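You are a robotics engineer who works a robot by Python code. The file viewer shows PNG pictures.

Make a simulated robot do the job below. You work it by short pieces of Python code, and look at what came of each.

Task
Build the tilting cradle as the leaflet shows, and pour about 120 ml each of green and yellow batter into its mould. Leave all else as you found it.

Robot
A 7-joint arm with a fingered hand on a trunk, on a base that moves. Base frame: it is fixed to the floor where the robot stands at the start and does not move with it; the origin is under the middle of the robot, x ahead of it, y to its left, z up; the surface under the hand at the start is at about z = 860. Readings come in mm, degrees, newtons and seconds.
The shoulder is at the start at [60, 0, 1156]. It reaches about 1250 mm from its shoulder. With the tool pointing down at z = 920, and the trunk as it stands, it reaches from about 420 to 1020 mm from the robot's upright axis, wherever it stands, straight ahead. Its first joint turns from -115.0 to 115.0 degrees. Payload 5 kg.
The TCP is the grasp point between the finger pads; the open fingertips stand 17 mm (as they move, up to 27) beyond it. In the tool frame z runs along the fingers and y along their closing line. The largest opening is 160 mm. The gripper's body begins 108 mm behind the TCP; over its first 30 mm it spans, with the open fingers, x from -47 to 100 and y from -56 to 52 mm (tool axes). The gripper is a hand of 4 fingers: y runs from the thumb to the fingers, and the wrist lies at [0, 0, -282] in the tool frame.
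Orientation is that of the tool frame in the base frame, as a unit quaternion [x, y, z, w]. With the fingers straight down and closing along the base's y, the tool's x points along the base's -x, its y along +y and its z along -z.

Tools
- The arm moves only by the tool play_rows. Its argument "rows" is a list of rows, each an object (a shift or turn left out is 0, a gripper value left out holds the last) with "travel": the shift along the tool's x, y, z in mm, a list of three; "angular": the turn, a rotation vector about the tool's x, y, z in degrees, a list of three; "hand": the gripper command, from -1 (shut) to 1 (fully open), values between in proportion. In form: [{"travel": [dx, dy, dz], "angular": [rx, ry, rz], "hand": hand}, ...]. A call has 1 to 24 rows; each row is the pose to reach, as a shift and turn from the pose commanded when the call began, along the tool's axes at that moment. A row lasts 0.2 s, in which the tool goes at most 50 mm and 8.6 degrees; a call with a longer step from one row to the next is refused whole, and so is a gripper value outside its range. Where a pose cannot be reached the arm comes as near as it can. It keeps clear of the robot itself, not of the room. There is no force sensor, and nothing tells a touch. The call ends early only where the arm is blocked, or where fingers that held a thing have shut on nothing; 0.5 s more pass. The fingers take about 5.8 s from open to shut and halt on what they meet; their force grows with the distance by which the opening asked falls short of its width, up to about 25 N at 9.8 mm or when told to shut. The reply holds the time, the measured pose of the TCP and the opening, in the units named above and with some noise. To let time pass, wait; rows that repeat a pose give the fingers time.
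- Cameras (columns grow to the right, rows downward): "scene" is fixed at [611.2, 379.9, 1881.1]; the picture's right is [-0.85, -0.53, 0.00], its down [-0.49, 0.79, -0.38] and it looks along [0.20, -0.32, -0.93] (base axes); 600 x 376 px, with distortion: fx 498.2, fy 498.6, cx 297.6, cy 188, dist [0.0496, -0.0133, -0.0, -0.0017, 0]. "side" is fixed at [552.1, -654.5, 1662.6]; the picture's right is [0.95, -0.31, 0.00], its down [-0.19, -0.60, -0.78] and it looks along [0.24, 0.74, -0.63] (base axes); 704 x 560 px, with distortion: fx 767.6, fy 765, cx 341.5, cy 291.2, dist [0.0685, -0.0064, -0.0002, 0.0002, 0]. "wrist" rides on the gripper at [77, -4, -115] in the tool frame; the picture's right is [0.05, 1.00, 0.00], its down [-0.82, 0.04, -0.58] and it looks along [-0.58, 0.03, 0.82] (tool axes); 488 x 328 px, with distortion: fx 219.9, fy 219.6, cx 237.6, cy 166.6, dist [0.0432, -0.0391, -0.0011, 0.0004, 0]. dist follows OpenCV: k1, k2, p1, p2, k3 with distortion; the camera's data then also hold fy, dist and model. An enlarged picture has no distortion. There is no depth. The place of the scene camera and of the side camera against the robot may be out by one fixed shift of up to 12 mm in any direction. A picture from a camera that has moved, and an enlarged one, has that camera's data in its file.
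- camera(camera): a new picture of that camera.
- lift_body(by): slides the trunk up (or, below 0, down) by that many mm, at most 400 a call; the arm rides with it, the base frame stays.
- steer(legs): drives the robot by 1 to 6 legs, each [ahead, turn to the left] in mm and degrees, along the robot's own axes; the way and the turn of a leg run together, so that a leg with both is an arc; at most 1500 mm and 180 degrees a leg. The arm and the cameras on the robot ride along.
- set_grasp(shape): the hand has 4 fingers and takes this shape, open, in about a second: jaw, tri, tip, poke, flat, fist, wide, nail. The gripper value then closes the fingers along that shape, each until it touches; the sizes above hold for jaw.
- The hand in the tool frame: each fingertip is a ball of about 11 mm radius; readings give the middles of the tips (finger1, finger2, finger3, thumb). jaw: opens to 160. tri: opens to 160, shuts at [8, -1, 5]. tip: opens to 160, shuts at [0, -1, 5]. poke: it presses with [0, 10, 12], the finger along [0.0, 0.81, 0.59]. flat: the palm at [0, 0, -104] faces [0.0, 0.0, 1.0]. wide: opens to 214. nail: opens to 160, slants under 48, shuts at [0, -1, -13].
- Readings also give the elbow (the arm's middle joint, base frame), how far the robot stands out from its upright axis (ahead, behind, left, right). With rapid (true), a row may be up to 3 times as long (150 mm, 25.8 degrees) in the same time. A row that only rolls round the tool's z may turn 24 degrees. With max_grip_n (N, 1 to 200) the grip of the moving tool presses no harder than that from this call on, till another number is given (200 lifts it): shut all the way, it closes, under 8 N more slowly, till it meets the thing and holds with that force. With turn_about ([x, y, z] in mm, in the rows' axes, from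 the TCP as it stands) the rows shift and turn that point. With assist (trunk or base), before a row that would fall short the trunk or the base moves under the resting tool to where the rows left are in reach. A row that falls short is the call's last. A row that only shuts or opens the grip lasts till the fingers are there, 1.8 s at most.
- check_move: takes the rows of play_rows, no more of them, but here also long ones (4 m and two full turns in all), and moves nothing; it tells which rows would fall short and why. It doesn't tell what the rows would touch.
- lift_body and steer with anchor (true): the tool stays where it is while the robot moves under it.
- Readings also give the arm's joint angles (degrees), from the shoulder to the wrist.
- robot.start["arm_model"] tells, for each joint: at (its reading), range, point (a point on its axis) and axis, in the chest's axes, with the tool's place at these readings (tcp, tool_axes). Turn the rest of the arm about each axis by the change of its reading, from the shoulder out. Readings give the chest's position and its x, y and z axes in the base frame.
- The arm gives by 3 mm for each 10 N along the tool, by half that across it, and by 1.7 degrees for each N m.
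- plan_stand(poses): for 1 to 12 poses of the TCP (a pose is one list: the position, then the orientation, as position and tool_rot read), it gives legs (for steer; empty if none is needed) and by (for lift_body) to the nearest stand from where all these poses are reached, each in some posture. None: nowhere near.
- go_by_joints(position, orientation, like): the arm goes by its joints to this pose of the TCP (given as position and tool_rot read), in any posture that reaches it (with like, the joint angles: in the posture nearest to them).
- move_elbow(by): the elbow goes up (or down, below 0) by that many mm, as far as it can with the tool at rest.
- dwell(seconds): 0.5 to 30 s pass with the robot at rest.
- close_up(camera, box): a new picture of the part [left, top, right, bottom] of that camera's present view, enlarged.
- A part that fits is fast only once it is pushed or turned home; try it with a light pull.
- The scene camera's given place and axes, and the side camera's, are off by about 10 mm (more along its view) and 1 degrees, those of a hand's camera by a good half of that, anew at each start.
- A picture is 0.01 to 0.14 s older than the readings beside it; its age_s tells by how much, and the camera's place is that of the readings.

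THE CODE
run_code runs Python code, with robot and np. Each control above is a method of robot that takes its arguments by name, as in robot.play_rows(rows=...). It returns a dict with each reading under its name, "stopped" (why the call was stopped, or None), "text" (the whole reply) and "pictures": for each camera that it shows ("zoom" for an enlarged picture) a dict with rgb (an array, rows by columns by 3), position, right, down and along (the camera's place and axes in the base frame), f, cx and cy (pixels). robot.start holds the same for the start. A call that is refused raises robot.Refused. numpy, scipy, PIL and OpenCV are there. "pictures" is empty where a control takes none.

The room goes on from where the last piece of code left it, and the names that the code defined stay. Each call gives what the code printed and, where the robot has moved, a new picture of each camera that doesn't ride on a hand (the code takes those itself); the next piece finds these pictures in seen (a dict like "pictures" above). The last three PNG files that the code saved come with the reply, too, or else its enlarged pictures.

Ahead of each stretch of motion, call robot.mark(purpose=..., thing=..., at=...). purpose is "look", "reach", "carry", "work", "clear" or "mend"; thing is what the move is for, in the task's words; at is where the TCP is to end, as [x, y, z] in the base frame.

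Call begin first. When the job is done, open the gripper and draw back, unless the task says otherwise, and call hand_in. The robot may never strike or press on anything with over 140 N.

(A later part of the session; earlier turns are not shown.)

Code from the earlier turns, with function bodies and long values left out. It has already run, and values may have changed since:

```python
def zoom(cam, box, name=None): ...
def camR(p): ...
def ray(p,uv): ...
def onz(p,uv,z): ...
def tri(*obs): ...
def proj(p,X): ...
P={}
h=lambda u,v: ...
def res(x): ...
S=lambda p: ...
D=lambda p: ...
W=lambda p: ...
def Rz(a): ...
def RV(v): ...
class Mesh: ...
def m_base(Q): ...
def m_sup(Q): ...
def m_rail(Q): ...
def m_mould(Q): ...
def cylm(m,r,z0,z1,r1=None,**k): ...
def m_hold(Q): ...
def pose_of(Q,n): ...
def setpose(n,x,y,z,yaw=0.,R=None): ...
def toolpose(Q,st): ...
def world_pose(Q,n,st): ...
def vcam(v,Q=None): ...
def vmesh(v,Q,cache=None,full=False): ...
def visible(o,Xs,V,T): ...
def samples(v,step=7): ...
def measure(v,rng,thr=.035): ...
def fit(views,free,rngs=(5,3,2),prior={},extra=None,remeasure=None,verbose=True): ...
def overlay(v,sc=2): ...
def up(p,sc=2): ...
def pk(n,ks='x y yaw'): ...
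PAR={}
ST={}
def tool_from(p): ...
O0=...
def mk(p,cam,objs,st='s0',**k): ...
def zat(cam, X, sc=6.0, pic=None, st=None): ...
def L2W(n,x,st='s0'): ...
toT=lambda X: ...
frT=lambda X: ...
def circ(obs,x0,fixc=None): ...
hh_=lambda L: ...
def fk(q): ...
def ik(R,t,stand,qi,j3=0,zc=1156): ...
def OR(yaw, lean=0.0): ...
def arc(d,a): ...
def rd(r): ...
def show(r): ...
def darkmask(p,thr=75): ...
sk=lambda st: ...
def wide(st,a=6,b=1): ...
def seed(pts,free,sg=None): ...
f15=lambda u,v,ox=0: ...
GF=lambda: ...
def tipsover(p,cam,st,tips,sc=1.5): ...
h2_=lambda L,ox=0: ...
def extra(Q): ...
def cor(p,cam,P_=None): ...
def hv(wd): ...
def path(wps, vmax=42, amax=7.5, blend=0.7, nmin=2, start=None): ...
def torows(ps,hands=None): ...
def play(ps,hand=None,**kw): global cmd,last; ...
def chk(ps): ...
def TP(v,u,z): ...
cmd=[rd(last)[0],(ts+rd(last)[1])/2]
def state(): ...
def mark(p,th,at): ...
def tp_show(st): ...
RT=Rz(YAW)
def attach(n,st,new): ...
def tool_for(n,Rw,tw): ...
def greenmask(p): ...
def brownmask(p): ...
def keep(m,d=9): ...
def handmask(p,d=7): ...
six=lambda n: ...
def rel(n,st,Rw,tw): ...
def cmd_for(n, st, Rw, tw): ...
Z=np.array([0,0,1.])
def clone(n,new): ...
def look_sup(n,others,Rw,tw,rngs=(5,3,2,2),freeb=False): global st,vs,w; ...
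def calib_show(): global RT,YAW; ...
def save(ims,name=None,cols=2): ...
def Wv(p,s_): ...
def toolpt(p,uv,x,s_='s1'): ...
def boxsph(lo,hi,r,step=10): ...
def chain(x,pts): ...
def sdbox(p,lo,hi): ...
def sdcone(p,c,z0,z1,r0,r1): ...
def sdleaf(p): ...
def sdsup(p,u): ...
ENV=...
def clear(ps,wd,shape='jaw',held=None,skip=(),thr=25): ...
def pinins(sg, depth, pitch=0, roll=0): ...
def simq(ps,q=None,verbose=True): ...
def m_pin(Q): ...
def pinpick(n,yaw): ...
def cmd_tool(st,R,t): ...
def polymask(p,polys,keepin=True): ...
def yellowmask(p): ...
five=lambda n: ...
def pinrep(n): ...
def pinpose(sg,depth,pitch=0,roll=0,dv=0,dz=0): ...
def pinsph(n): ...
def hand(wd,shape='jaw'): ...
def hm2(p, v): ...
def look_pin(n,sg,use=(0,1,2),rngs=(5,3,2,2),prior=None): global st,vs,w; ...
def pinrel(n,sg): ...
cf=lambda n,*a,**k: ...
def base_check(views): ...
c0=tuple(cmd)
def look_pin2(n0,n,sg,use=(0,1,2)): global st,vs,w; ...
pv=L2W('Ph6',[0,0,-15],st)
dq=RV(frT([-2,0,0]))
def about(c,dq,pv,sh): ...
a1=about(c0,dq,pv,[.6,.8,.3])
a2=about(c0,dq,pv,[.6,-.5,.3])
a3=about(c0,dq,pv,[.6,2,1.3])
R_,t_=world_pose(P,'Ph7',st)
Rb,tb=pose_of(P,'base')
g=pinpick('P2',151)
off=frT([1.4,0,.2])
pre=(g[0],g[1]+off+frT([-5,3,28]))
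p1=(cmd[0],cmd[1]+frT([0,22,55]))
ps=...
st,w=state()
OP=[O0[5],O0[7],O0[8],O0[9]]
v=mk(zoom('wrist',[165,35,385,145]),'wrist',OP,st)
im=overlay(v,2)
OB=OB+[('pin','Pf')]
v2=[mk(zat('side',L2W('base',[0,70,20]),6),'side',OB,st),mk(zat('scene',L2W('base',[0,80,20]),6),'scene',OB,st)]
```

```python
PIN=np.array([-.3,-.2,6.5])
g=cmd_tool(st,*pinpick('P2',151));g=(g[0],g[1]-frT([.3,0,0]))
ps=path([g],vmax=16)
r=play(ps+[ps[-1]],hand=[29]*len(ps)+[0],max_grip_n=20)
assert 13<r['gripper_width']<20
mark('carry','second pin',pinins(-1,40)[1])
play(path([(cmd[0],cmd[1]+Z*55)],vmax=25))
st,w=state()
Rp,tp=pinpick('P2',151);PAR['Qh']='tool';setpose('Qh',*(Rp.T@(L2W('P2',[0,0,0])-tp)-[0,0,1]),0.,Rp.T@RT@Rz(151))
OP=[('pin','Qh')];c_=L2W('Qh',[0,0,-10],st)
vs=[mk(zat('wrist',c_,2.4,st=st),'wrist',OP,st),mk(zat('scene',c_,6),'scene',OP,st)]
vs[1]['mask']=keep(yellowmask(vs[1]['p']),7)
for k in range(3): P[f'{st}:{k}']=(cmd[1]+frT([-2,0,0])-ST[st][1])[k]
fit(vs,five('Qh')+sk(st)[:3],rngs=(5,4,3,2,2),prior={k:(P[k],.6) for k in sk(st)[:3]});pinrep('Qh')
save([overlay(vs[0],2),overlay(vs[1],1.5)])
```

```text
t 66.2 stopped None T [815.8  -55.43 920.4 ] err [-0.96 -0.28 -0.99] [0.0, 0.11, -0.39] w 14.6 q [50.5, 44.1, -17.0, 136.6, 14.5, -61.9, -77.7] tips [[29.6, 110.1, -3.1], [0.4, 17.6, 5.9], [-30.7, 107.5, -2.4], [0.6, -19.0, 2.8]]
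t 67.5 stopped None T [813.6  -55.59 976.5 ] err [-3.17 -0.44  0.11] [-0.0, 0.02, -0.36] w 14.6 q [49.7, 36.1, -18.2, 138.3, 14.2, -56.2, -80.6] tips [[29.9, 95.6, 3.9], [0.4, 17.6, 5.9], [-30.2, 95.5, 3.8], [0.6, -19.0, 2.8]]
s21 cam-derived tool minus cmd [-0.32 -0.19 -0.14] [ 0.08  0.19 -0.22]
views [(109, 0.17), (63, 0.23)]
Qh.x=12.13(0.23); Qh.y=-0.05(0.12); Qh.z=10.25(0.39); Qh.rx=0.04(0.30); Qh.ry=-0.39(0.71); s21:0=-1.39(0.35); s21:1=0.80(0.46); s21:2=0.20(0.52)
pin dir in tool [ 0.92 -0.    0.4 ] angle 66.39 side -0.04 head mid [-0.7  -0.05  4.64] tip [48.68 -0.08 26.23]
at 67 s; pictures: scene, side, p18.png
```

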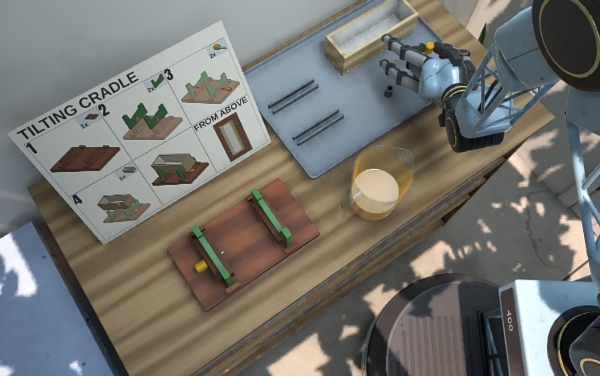

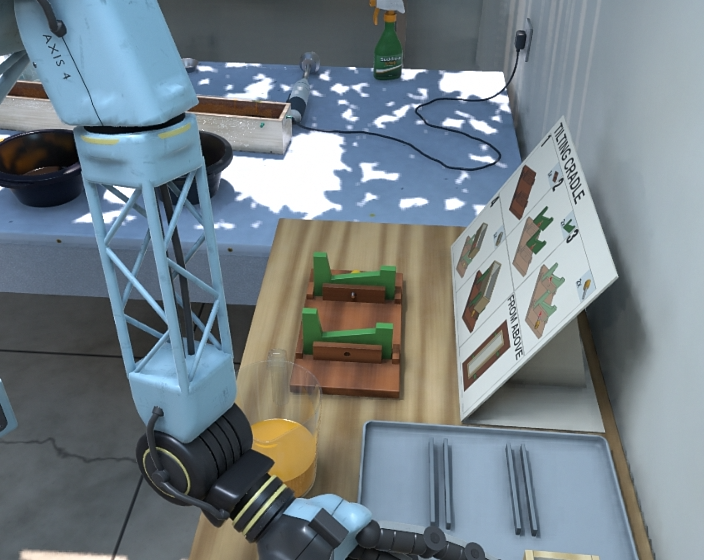

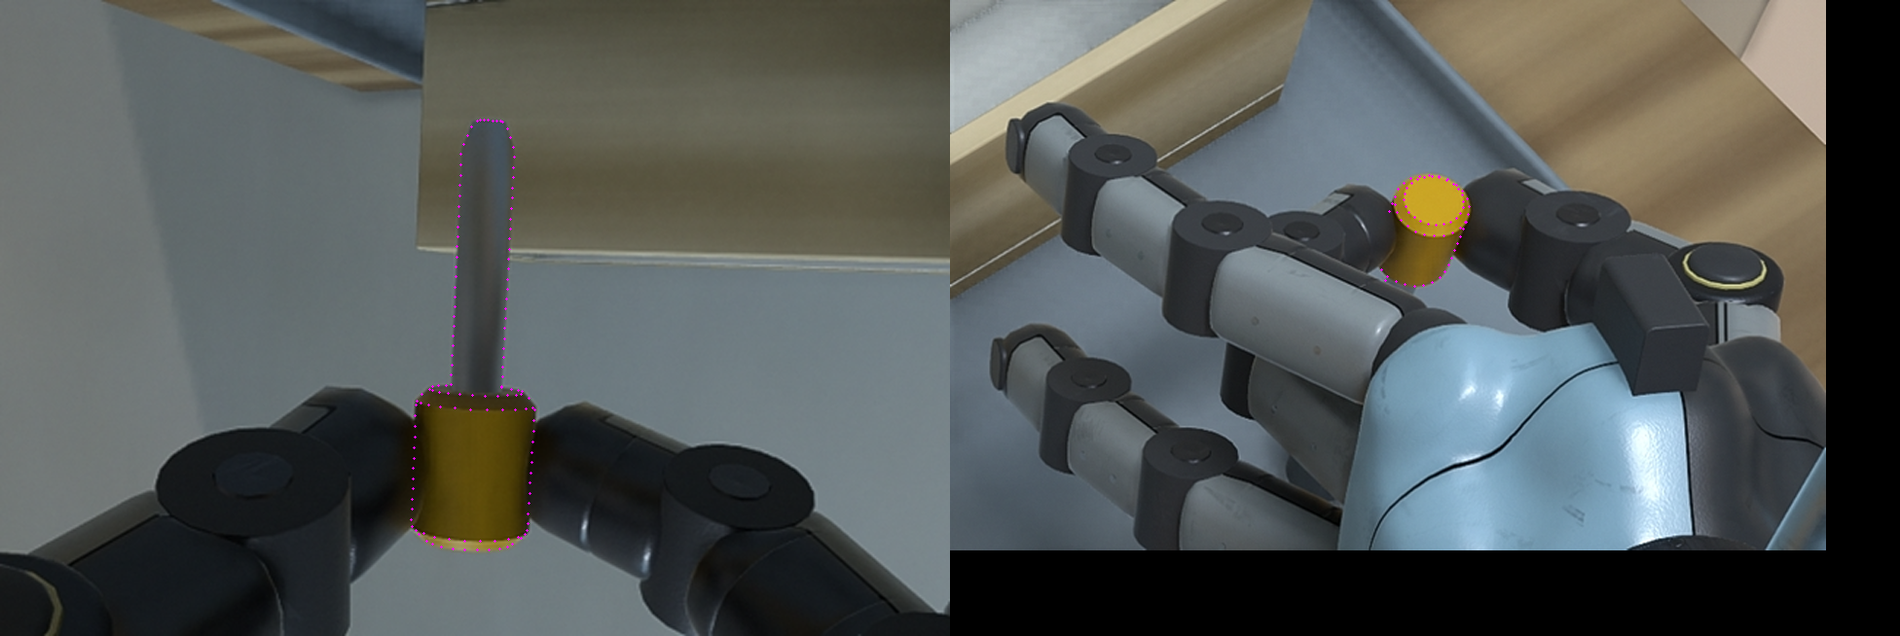

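```python
ENV.pop('P2')
tf=lambda n,*a,**k:tool_for(n,*pinpose(*a,**k))
hov=tf('Qh',-1,-7,pitch=10,roll=3,dz=8,dv=1)
ab=tf('Qh',-1,-12,pitch=16,roll=5,dz=85,dv=12)
ps=path([(OR(160,-55),TP(815,-30,1050)),(OR(172,-28),TP(800,130,1065)),(OR(120,-5),TP(765,330,1045)),ab,hov],vmax=42,amax=8)
clear(ps,16,'tip2',pinsph('Qh'));simq(ps)
seq=[(-4,8,3,2.5),(-1,7,3,.4),(3,6,2.5,.2),(7,4.5,2,.1),(11,3,1.5,.1),(15,1.5,1,.2),(19,.5,.5,.3)]
ins=[tf('Qh',-1,d,pitch=p_,roll=r_,dz=dz) for d,p_,r_,dz in seq]
clear(ins,16,'tip2');chk(ps+ins)
```

```text
21 clearance [('held-supN', 7.1, 20), ('thumb-handle', 11.9, 20), ('f3-tray', 17.6, 20), ('held-plate', 19.2, 20), ('f2-plate', 19.4, 20), ('palm-jug', 20.6, 20), ('thumb-plate', 21.2, 20), ('f3-table', 24.4, 20)]
[[ 50  33 -18 138  12 -52 -81   0]
 [ 51  19 -18 137   2 -27 -84   0]
 [ 44  14 -18 132   3  -4 -87   0]
 [ 34  14 -22 126   1  14 -78   0]
 [ 21  17 -29 122  -2  25 -57   0]
 [ 14  20 -31 117   2  35 -40   0]
 [ 11  24 -31 112   8  44 -27   0]
 [ 11  26 -31 110  16  49 -17   0]
 [ 13  27 -30 112  24  49 -10   0]
 [ 17  29 -26 116  35  44 -13   0]
 [ 23  32 -21 119  43  38 -22   0]] max step [ 7.  8.  4.  3.  6. 13. 11.]
7 clearance [('f2-plate', 3.1, 6), ('thumb-plate', 3.3, 6), ('f3-plate', 7.0, 6), ('f3-table', 7.2, 6), ('thumb-handle', 11.9, 0), ('palm-handle', 13.1, 6), ('palm-jug', 14.7, 5), ('f3-tray', 15.4, 0), ('sbox-jug', 17.3, 6), ('f1-plate', 18.2, 1), ('f2-table', 19.7, 6), ('thumb-table', 19.8, 6), ('thumb-supN', 21.7, 6), ('f1-supN', 22.3, 6), ('f2-supN', 23.0, 6)]
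24 every row is in reach
fingertips at the last pose, as now bent (base frame): [[902.0, 73.0, 905.0], [820.0, 78.0, 892.0], [882.0, 22.0, 881.0], [786.0, 91.0, 895.0]]
at 67 s; pictures: scene, side
```

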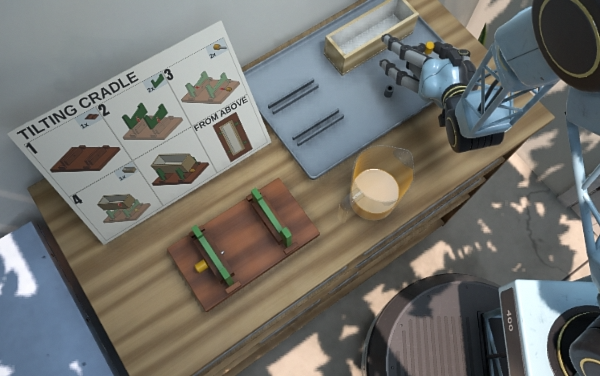

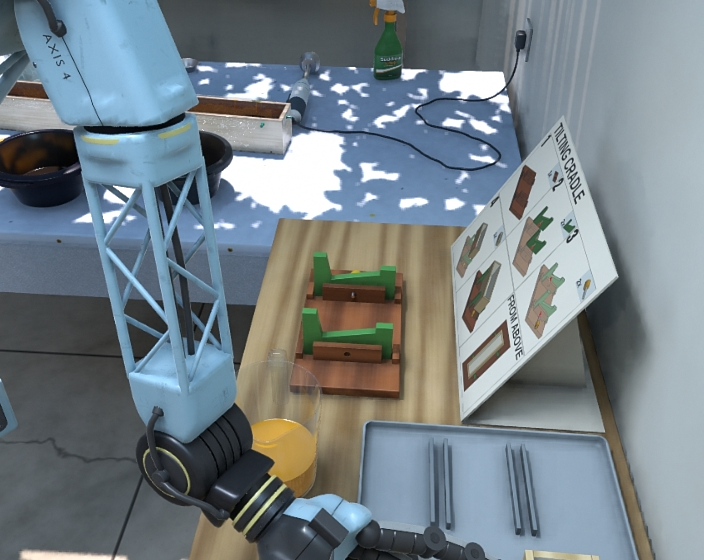

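```python
ps=path([(OR(160,-55),TP(815,-30,1050)),(OR(172,-28),TP(800,130,1065)),(OR(120,-5),TP(765,330,1045)),ab,hov],vmax=38,amax=7)
play(ps)
clone('Qh','Qh2');look_pin('Qh2',-1,use=(0,))
```

```text
t 72.7 stopped None T [711.25 361.16 914.5 ] err [-0.29 -0.09  0.04] [-0.11, 0.04, -0.26] w 14.6 q [26.9, 31.3, -15.6, 119.4, 38.9, 36.4, -18.4] tips [[29.9, 95.6, 3.9], [0.4, 17.6, 5.9], [-30.5, 94.6, 4.6], [0.6, -19.0, 2.8]]
s22 cam-derived tool minus cmd [-0.95  2.28 -0.04] [-0.02  0.12 -0.14]
views [(596, 0.54)]
Qh2.x=12.22(0.39); Qh2.y=-0.11(0.19); Qh2.z=10.31(0.67); Qh2.rx=0.02(0.51); Qh2.ry=-0.45(1.14); s22:0=0.63(0.16); s22:1=-2.14(0.08); s22:2=1.54(0.21); s22:3=-0.06(0.13); s22:4=-0.03(0.12); s22:5=-0.05(0.06)
tool by vision [712.   361.8  915.95] minus cmd [0.46 0.55 1.49] [-0.07  0.07 -0.19]
tip: side 1.57 depth -6.36 height 23.94 | head: side 1.44 gap 45.65 height 30.87
pin dir in tool [ 0.92 -0.    0.4 ] angle 66.45 side -0.02 head mid [-0.62 -0.11  4.72] tip [48.79 -0.13 26.25]
at 73 s; pictures: scene, side, p19.png
```

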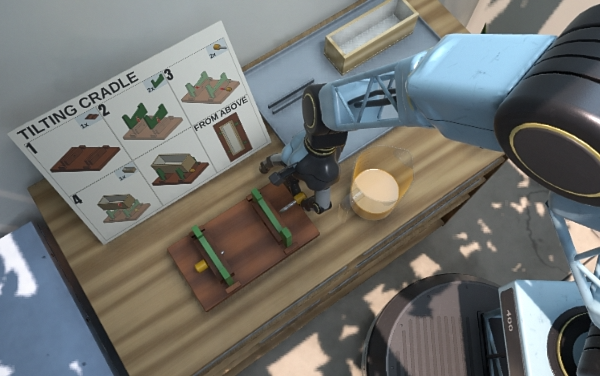

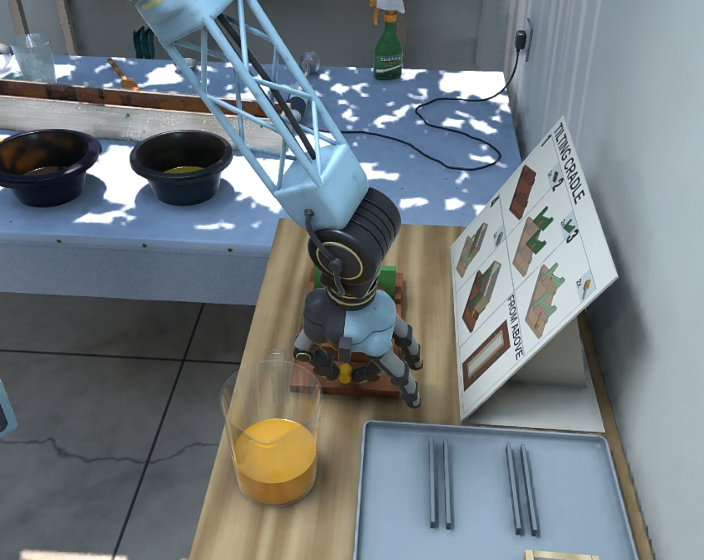

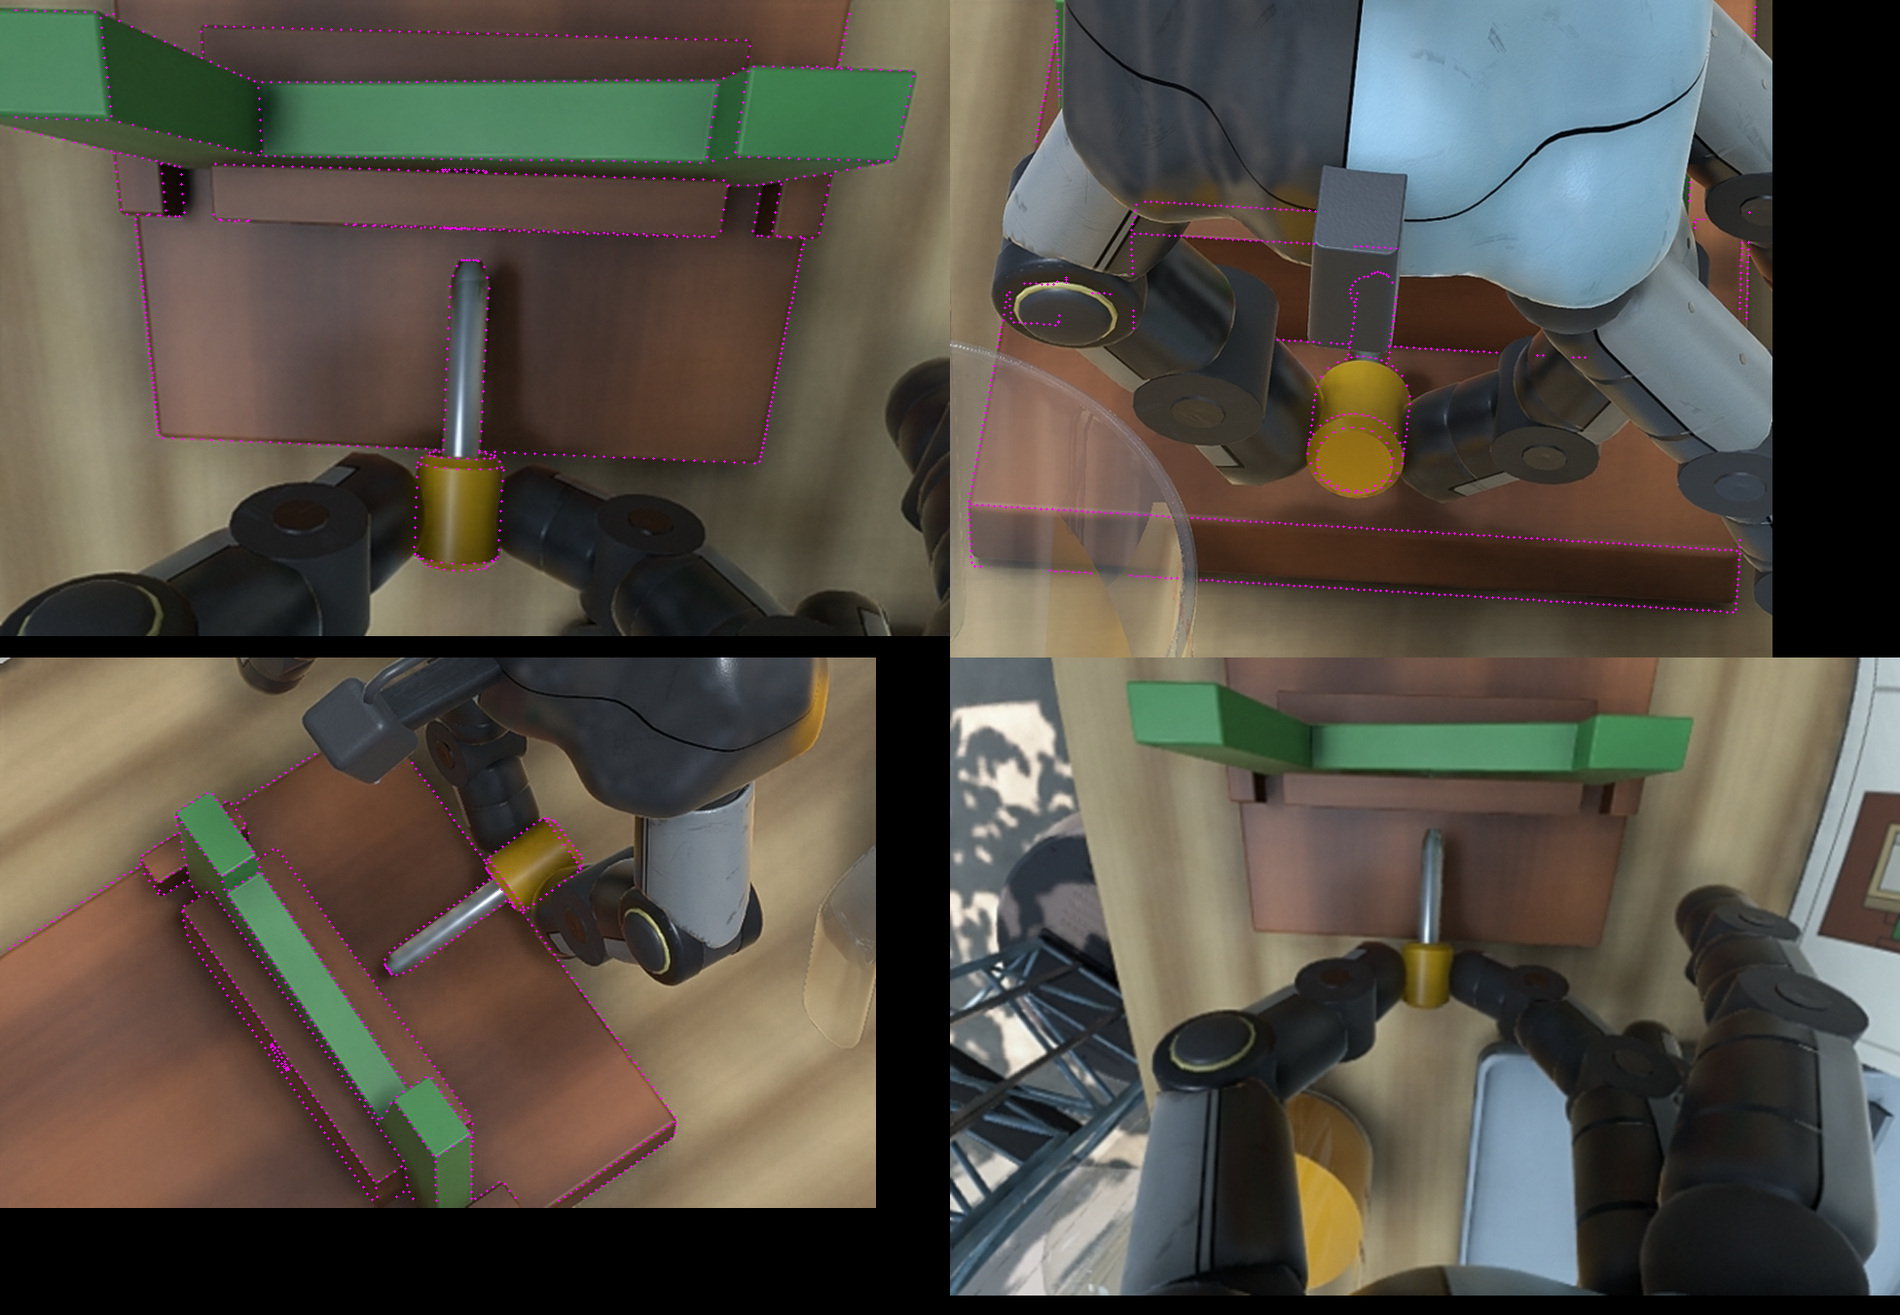

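```python
vs[1]['mask']=keep(yellowmask(vs[1]['p']),9)|polymask(vs[1]['p'],[[(295,300),(405,300),(405,440),(295,440)]])
fit(vs,five('Qh2')+sk(st),rngs=(5,3,2,2),prior=wide(st,2,.3));pinrel('Qh2',-1);pinrep('Qh2');tp_show(st)
save([overlay(vs[1],2)[500:950,450:950],overlay(vs[2],3)[280:730,700:1300],overlay(vs[0],3)[300:950,500:950]],cols=3)
```

```text
views [(597, 0.57), (59, 0.62), (470, 0.36)]
Qh2.x=11.90(0.15); Qh2.y=-0.10(0.13); Qh2.z=10.97(0.25); Qh2.rx=0.09(0.31); Qh2.ry=-0.64(0.66); s22:0=0.60(0.13); s22:1=-2.12(0.07); s22:2=1.47(0.19); s22:3=-0.08(0.12); s22:4=-0.05(0.12); s22:5=-0.05(0.06)
tip: side 1.49 depth -6.48 height 23.28 | head: side 1.39 gap 45.80 height 30.09
pin dir in tool [ 0.92 -0.    0.4 ] angle 66.64 side -0.09 head mid [-0.95 -0.07  5.42] tip [48.53 -0.16 26.79]
tool by vision [711.97 361.8  915.88] minus cmd [0.43 0.55 1.43] [-0.08  0.05 -0.19]
at 73 s; pictures: p20.png
```

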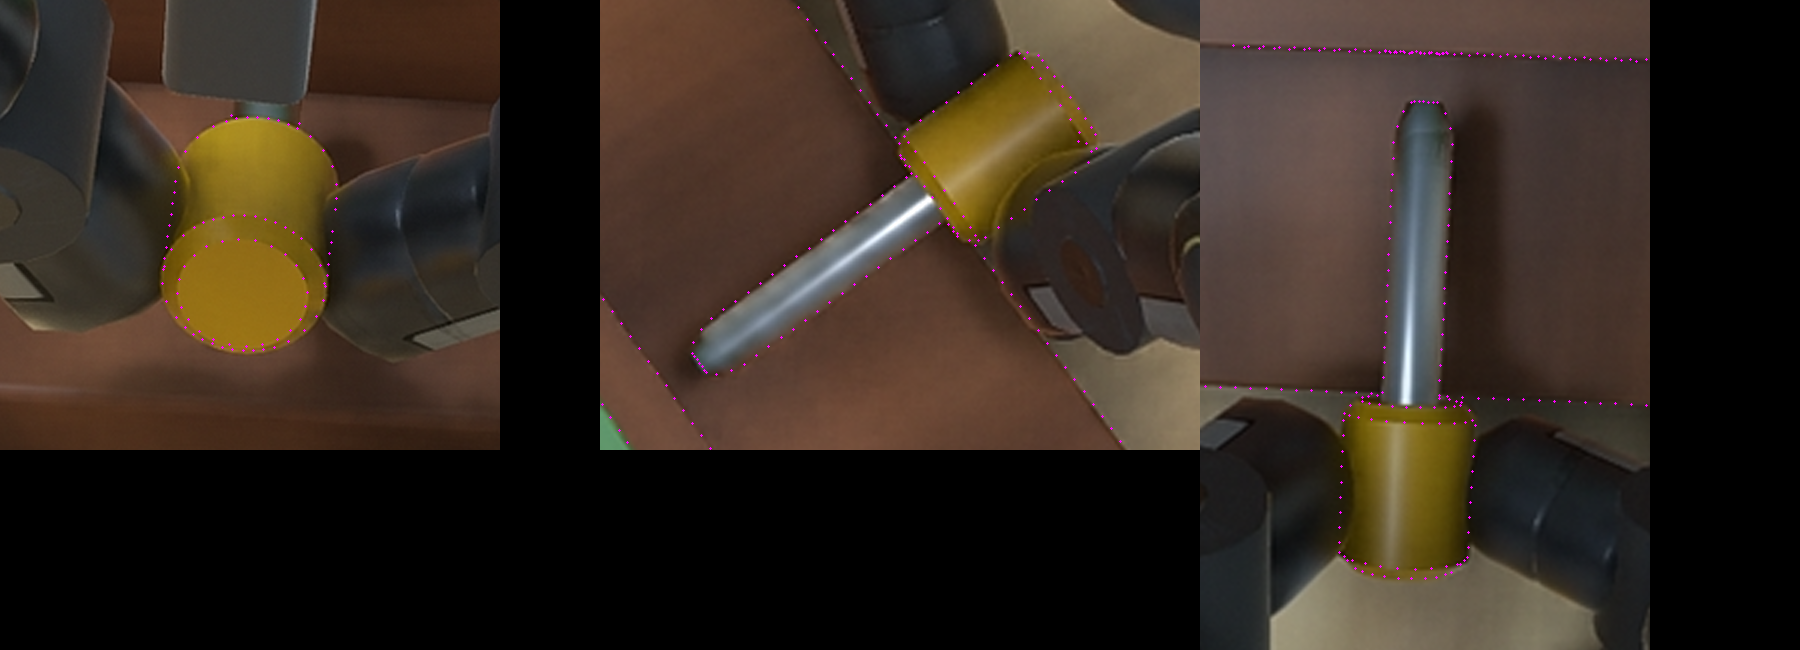

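```python
mark('work','second pin',cf('Qh2',-1,40)[1])
seq=[(-5,8.5,3,4),(-3,7,3,.6),(-.5,6.5,2.5,.2),(3,5.5,2,.1),(7,4,1.5,0),(11,2.5,1,0),(15,1.2,.5,.1),(19,.3,0,.2)]
play([cf('Qh2',-1,d,pitch=p_,roll=r_,dz=dz,dv=-.2) for d,p_,r_,dz in seq])
look_pin2('Qh2','Qh3',-1,use=(0,2))
```

```text
t 74.8 stopped None T [709.21 383.94 897.3 ] err [-0.57 -1.35  0.55] [-0.42, 0.1, -0.31] w 14.9 q [37.6, 32.3, -4.7, 122.5, 53.4, 31.5, -35.5] tips [[29.9, 95.6, 3.9], [0.4, 17.6, 5.9], [-30.5, 94.6, 4.6], [0.6, -19.0, 2.8]]
s23 cam-derived tool minus cmd [ 0.14 -1.85  1.4 ] [-0.31 -0.12 -0.35]
plate moved [0.1  1.06 0.  ] 0.015117914136066446
tool by vision [710.15 383.58 898.7 ] minus cmd [ 0.37 -1.7   1.95] [-0.4  -0.26 -0.27]
tip: side -0.14 depth 15.26 height 14.16 | head: side -0.18 gap 24.63 height 15.21
pin dir in tool [ 0.91 -0.    0.41] angle 65.76 side -0.13 head mid [-1.46 -0.    5.02] tip [47.69 -0.13 27.14]
at 75 s; pictures: scene, side, p21.png
```

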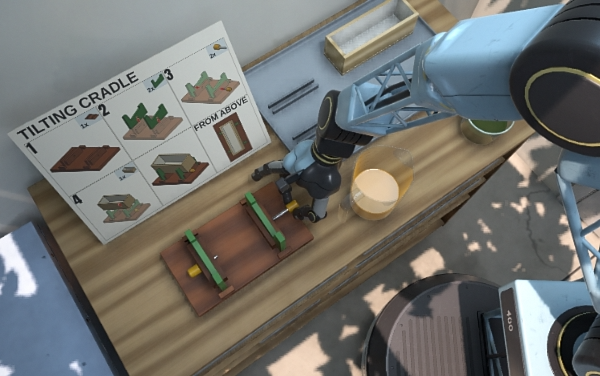

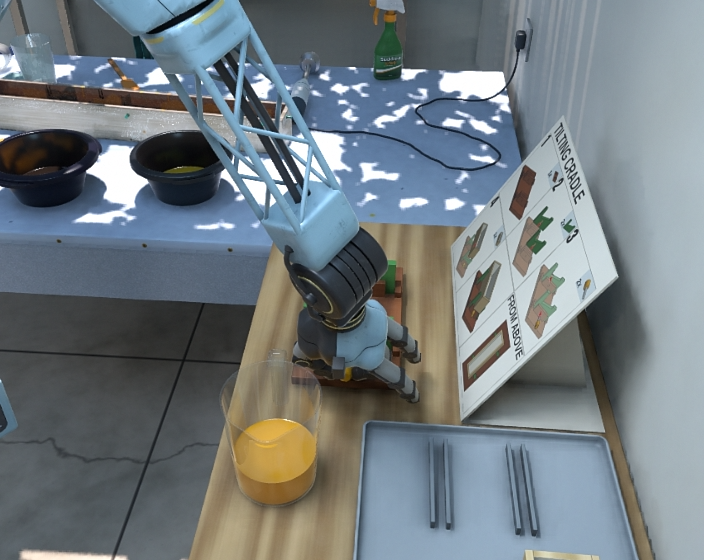

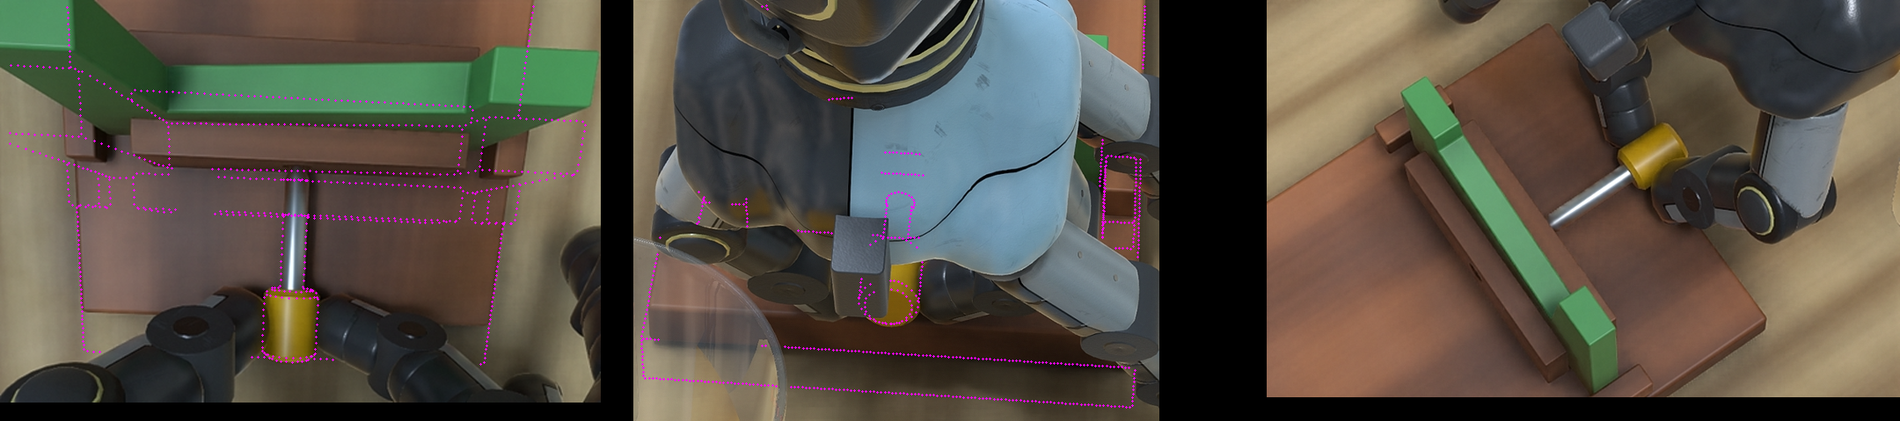

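```python
d_=frT([0,14.5,0]);P['base.x']+=d_[0];P['base.y']+=d_[1]
vb=mk(zat('scene',L2W('base',[0,0,10]),3),'scene',OB,st);vb['mask']=handmask(vb['p'])
fit([vb],pk('base'),rngs=(6,4,3,2));print(toT(L2W('base',[0,0,0])))
clone('Qh2','Qh3')
vs.append(mk(zat('wrist',L2W('Qh3',[0,0,-30],st),5,st=st),'wrist',vs[0]['objs'],st))
vs[1]['mask']=keep(yellowmask(vs[1]['p']),5)|polymask(vs[1]['p'],[[(345,350),(405,350),(405,440),(300,440),(300,426),(345,426)]])
fit(vs+[vb],five('Qh3')+sk(st)+pk('base'),rngs=(6,4,3,2,2),prior=wide(st,2,.3));pinrel('Qh3',-1);pinrep('Qh3');tp_show(st)
save([overlay(vs[0],2),overlay(vs[1],1.2),overlay(vs[2],1.6),up(vs[3]['p'],2)])
```

```text
views [(659, 0.36)]
base.x=857.52(0.10); base.y=210.03(0.09); base.yaw=-22.61(0.07)
[710.3  524.34 877.93]
views [(426, 0.48), (31, 0.46), (415, 0.46), (219, 0.2), (657, 0.33)]
Qh3.x=11.20(0.21); Qh3.y=0.31(0.09); Qh3.z=11.13(0.29); Qh3.rx=0.16(0.21); Qh3.ry=0.92(1.02); s23:0=0.22(0.12); s23:1=-0.35(0.08); s23:2=-0.14(0.20); s23:3=0.01(0.10); s23:4=-0.06(0.12); s23:5=0.00(0.07); base.x=857.51(0.07); base.y=210.16(0.06); base.yaw=-22.61(0.05)
tip: side 0.39 depth -0.09 height 12.73 | head: side 0.29 gap 39.96 height 14.17
pin dir in tool [ 0.91 -0.    0.42] angle 65.08 side -0.16 head mid [-1.5   0.35  5.23] tip [47.38  0.2  27.94]
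tool by vision [710.26 383.19 898.01] minus cmd [ 0.48 -2.1   1.26] [-0.28 -0.18 -0.35]
at 75 s; pictures: p22.png
```

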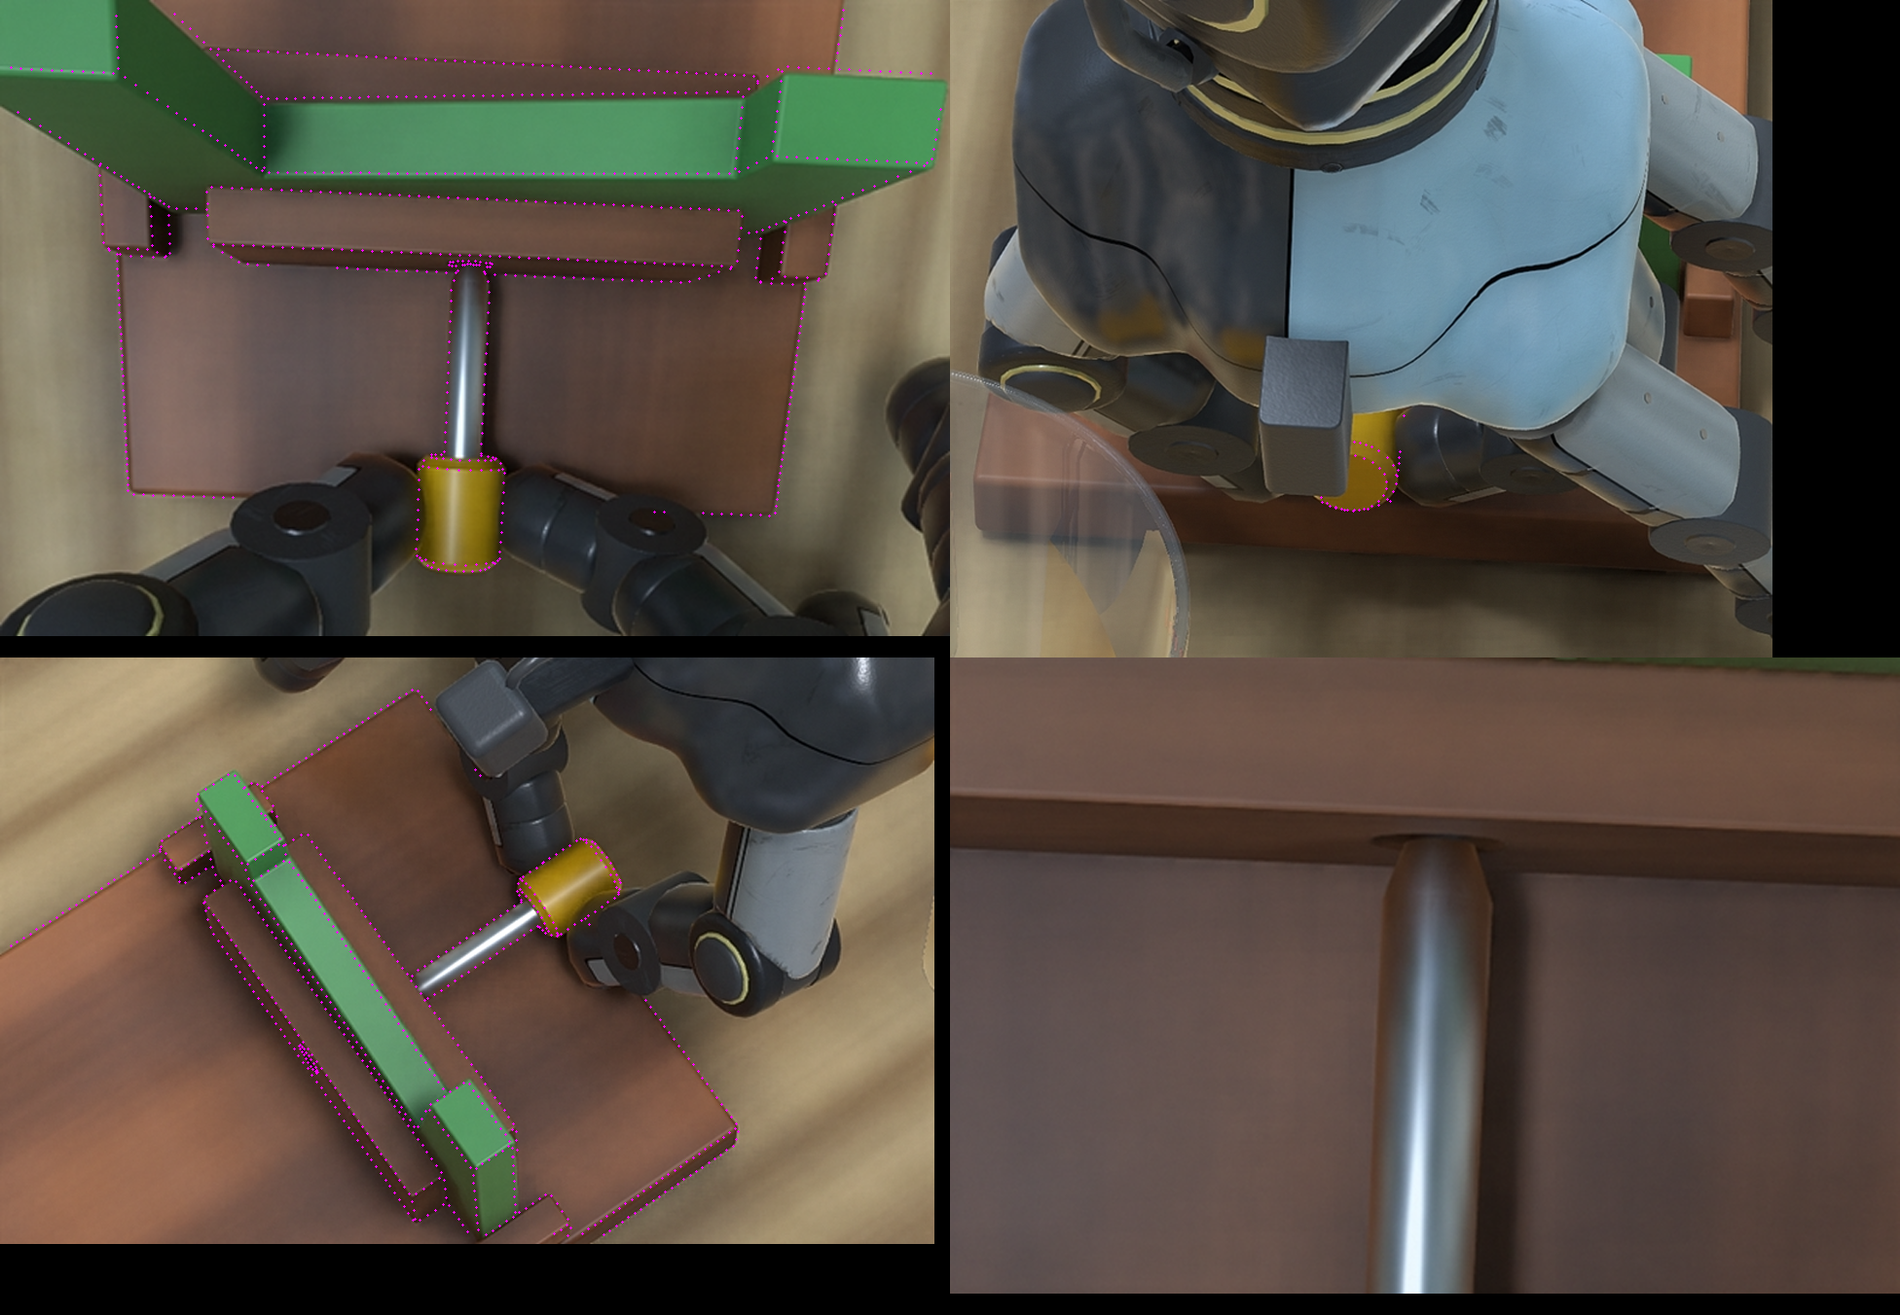

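```python
fit(vs+[vb],five('Qh3')+sk(st)+pk('base')+pk('Af','x y rx rz'),rngs=(4,3,2,2),prior=wide(st,2,.3));pinrel('Qh3',-1);pinrep('Qh3');tp_show(st)
R_,t_=tf('Qh3',-1,-3,pitch=.5,dz=.6,dv=-.2);t_=t_-frT([.45,.4,.9]);R_=RV(frT([.05,.05,.27]))@R_
mark('mend','second pin',t_)
play([(cmd[0],cmd[1]+frT([0,-4,0])),(R_,t_)])
def look_pin3(n0,n,sg):
    global st,w,vs
    clone(n0,n);st,w=state();ob=OB+[('pin',n)];c_=L2W(n,[0,0,-20],st)
    vs=[mk(zoom('wrist',[130,10,370,200]),'wrist',ob,st),mk(zat('side',c_,6),'side',[('pin',n)],st),mk(zat('scene',c_,6),'scene',ob,st),mk(zat('wrist',L2W(n,[0,0,-27],st),5,st=st),'wrist',ob,st),mk(zat('scene',L2W('base',[0,0,10]),3),'scene',OB,st)]
    for v in vs: v['mask']=hm2(v['p'],v)
    vs[1]['mask']=keep(yellowmask(vs[1]['p']),5)
    base_check(vs[4:])
    pr=wide(st,2,.3);pr.update({k:(P[k],1.5) for k in five(n)})
    fit(vs,five(n)+sk(st)+pk('Af','x y rx rz'),rngs=(6,4,3,2,2),prior=pr);tp_show(st);pinrel(n,sg);pinrep(n)
    save([overlay(vs[0],2),overlay(vs[1],1.2),overlay(vs[2],1.6),overlay(vs[3],2)])
look_pin3('Qh3','Qh4',-1)
```

```text
views [(544, 0.44), (30, 0.46), (483, 0.4), (214, 0.12), (655, 0.28)]
Qh3.x=11.24(0.21); Qh3.y=0.30(0.09); Qh3.z=11.03(0.29); Qh3.rx=0.13(0.21); Qh3.ry=0.99(1.02); s23:0=0.26(0.12); s23:1=-0.35(0.08); s23:2=-0.29(0.19); s23:3=0.13(0.10); s23:4=-0.01(0.13); s23:5=0.01(0.06); base.x=857.51(0.08); base.y=210.19(0.06); base.yaw=-22.62(0.04); Af.x=-0.49(0.15); Af.y=-70.53(0.15); Af.rx=-0.12(0.17); Af.rz=0.04(0.08)
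tip: side 0.45 depth -0.09 height 12.72 | head: side 0.34 gap 39.96 height 14.15
pin dir in tool [ 0.91 -0.    0.42] angle 65.01 side -0.13 head mid [-1.45  0.33  5.12] tip [47.4   0.21 27.89]
tool by vision [710.3  383.21 897.86] minus cmd [ 0.52 -2.08  1.11] [-0.19 -0.08 -0.34]
t 75.6 stopped None T [709.57 381.27 897.7 ] err [ 0.19  1.56 -0.16] [-0.14, -0.01, -0.46] w 14.9 q [39.5, 32.5, -3.6, 122.6, 54.8, 32.2, -37.8] tips [[29.9, 95.6, 3.9], [0.4, 17.6, 5.9], [-30.5, 94.6, 4.6], [0.6, -19.0, 2.8]]
s24 cam-derived tool minus cmd [-0.26  1.11 -0.87] [-0.23  0.02 -0.25]
plate moved [ 0.01 -0.03  0.  ] 0.022194719409348806
views [(549, 0.41), (24, 1.08), (502, 0.5), (229, 0.15), (660, 0.27)]
Qh4.x=11.91(0.12); Qh4.y=0.17(0.08); Qh4.z=10.60(0.28); Qh4.rx=0.21(0.18); Qh4.ry=-0.49(0.52); s24:0=0.88(0.11); s24:1=0.14(0.06); s24:2=0.50(0.18); s24:3=0.07(0.10); s24:4=-0.12(0.13); s24:5=-0.07(0.06); Af.x=-0.58(0.12); Af.y=-70.53(0.15); Af.rx=-0.12(0.16); Af.rz=0.01(0.08)
tool by vision [709.87 381.29 897.5 ] minus cmd [ 0.49  1.57 -0.36] [-0.12 -0.06 -0.32]
tip: side -0.33 depth -1.38 height 15.47 | head: side -0.33 gap 41.27 height 14.84
pin dir in tool [ 0.92 -0.    0.4 ] angle 66.49 side -0.21 head mid [-0.93  0.22  5.02] tip [48.49  0.03 26.52]
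at 76 s; pictures: scene, side, p23.png
```

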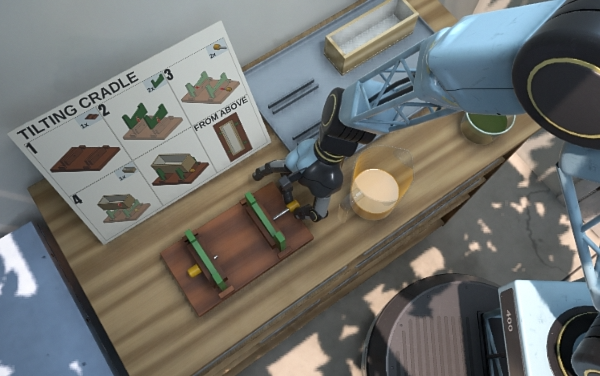

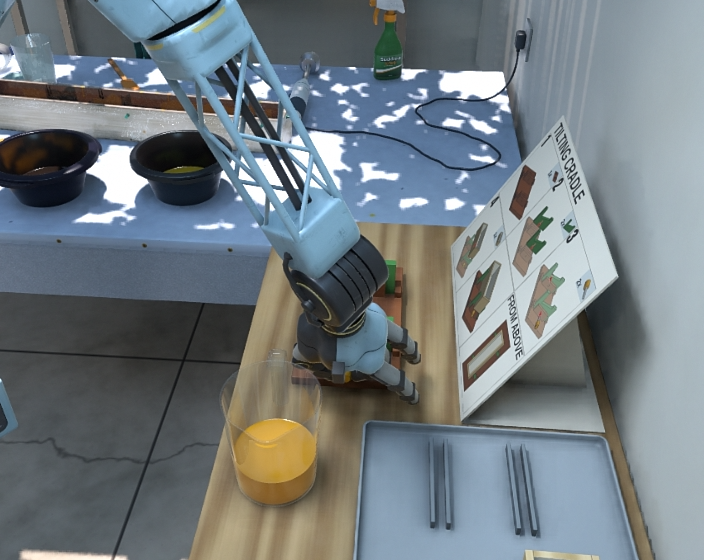

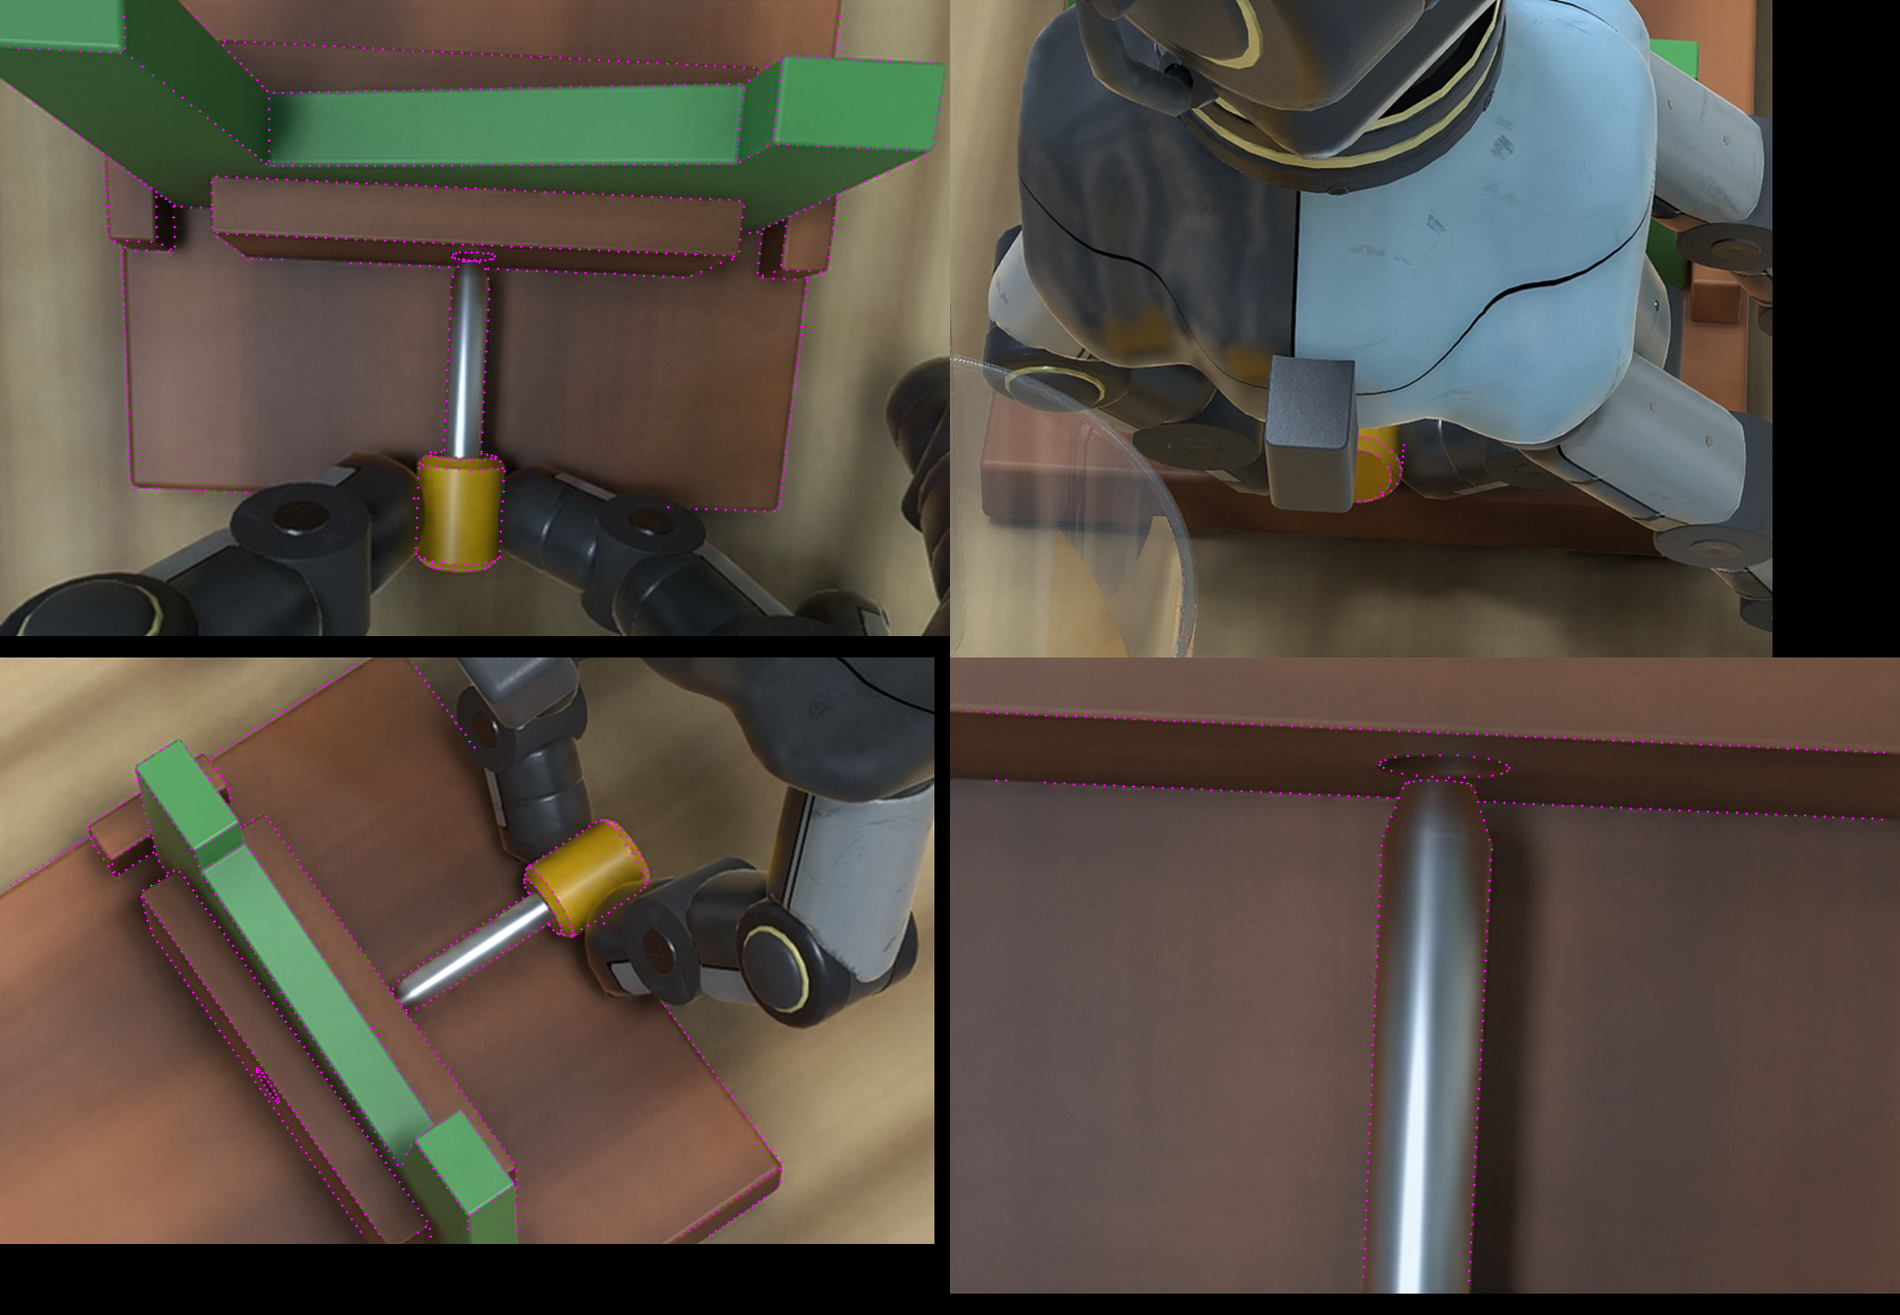

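```python
c0=tuple(cmd);mark('work','second pin',c0[1]+frT([0,43,0]))
play([(c0[0],c0[1]+frT([0,d,.4])) for d in(2.5,5.5,8.5)])
look_pin3('Qh4','Qh5',-1)
```

```text
t 76.4 stopped None T [708.   387.88 897.  ] err [-1.37 -0.34 -1.26] [-0.23, 0.01, -0.29] w 14.9 q [38.8, 32.5, -3.5, 122.4, 54.8, 32.0, -37.0] tips [[29.9, 95.6, 3.9], [0.4, 17.6, 5.9], [-30.5, 94.6, 4.6], [0.6, -19.0, 2.8]]
s25 cam-derived tool minus cmd [-0.7   0.91 -0.16] [-0.25  0.1  -0.3 ]
plate moved [ 0.01 -0.    0.  ] 0.0016367910262253815
views [(532, 0.46), (25, 0.33), (513, 0.43), (194, 0.16), (653, 0.27)]
Qh5.x=11.66(0.20); Qh5.y=0.20(0.08); Qh5.z=10.72(0.29); Qh5.rx=0.10(0.20); Qh5.ry=0.15(0.81); s25:0=0.71(0.10); s25:1=-0.82(0.06); s25:2=0.03(0.19); s25:3=0.12(0.10); s25:4=-0.16(0.12); s25:5=-0.03(0.06); Af.x=-0.59(0.13); Af.y=-70.57(0.15); Af.rx=-0.10(0.16); Af.rz=0.02(0.07)
tool by vision [709.65 388.64 898.12] minus cmd [ 0.27  0.43 -0.14] [-0.08  0.   -0.33]
tip: side -0.45 depth 5.81 height 15.48 | head: side -0.53 gap 34.08 height 15.26
pin dir in tool [ 0.91 -0.    0.41] angle 65.85 side -0.1 head mid [-1.11  0.22  5.  ] tip [48.07  0.13 27.05]
at 76 s; pictures: scene, side, p24.png
```

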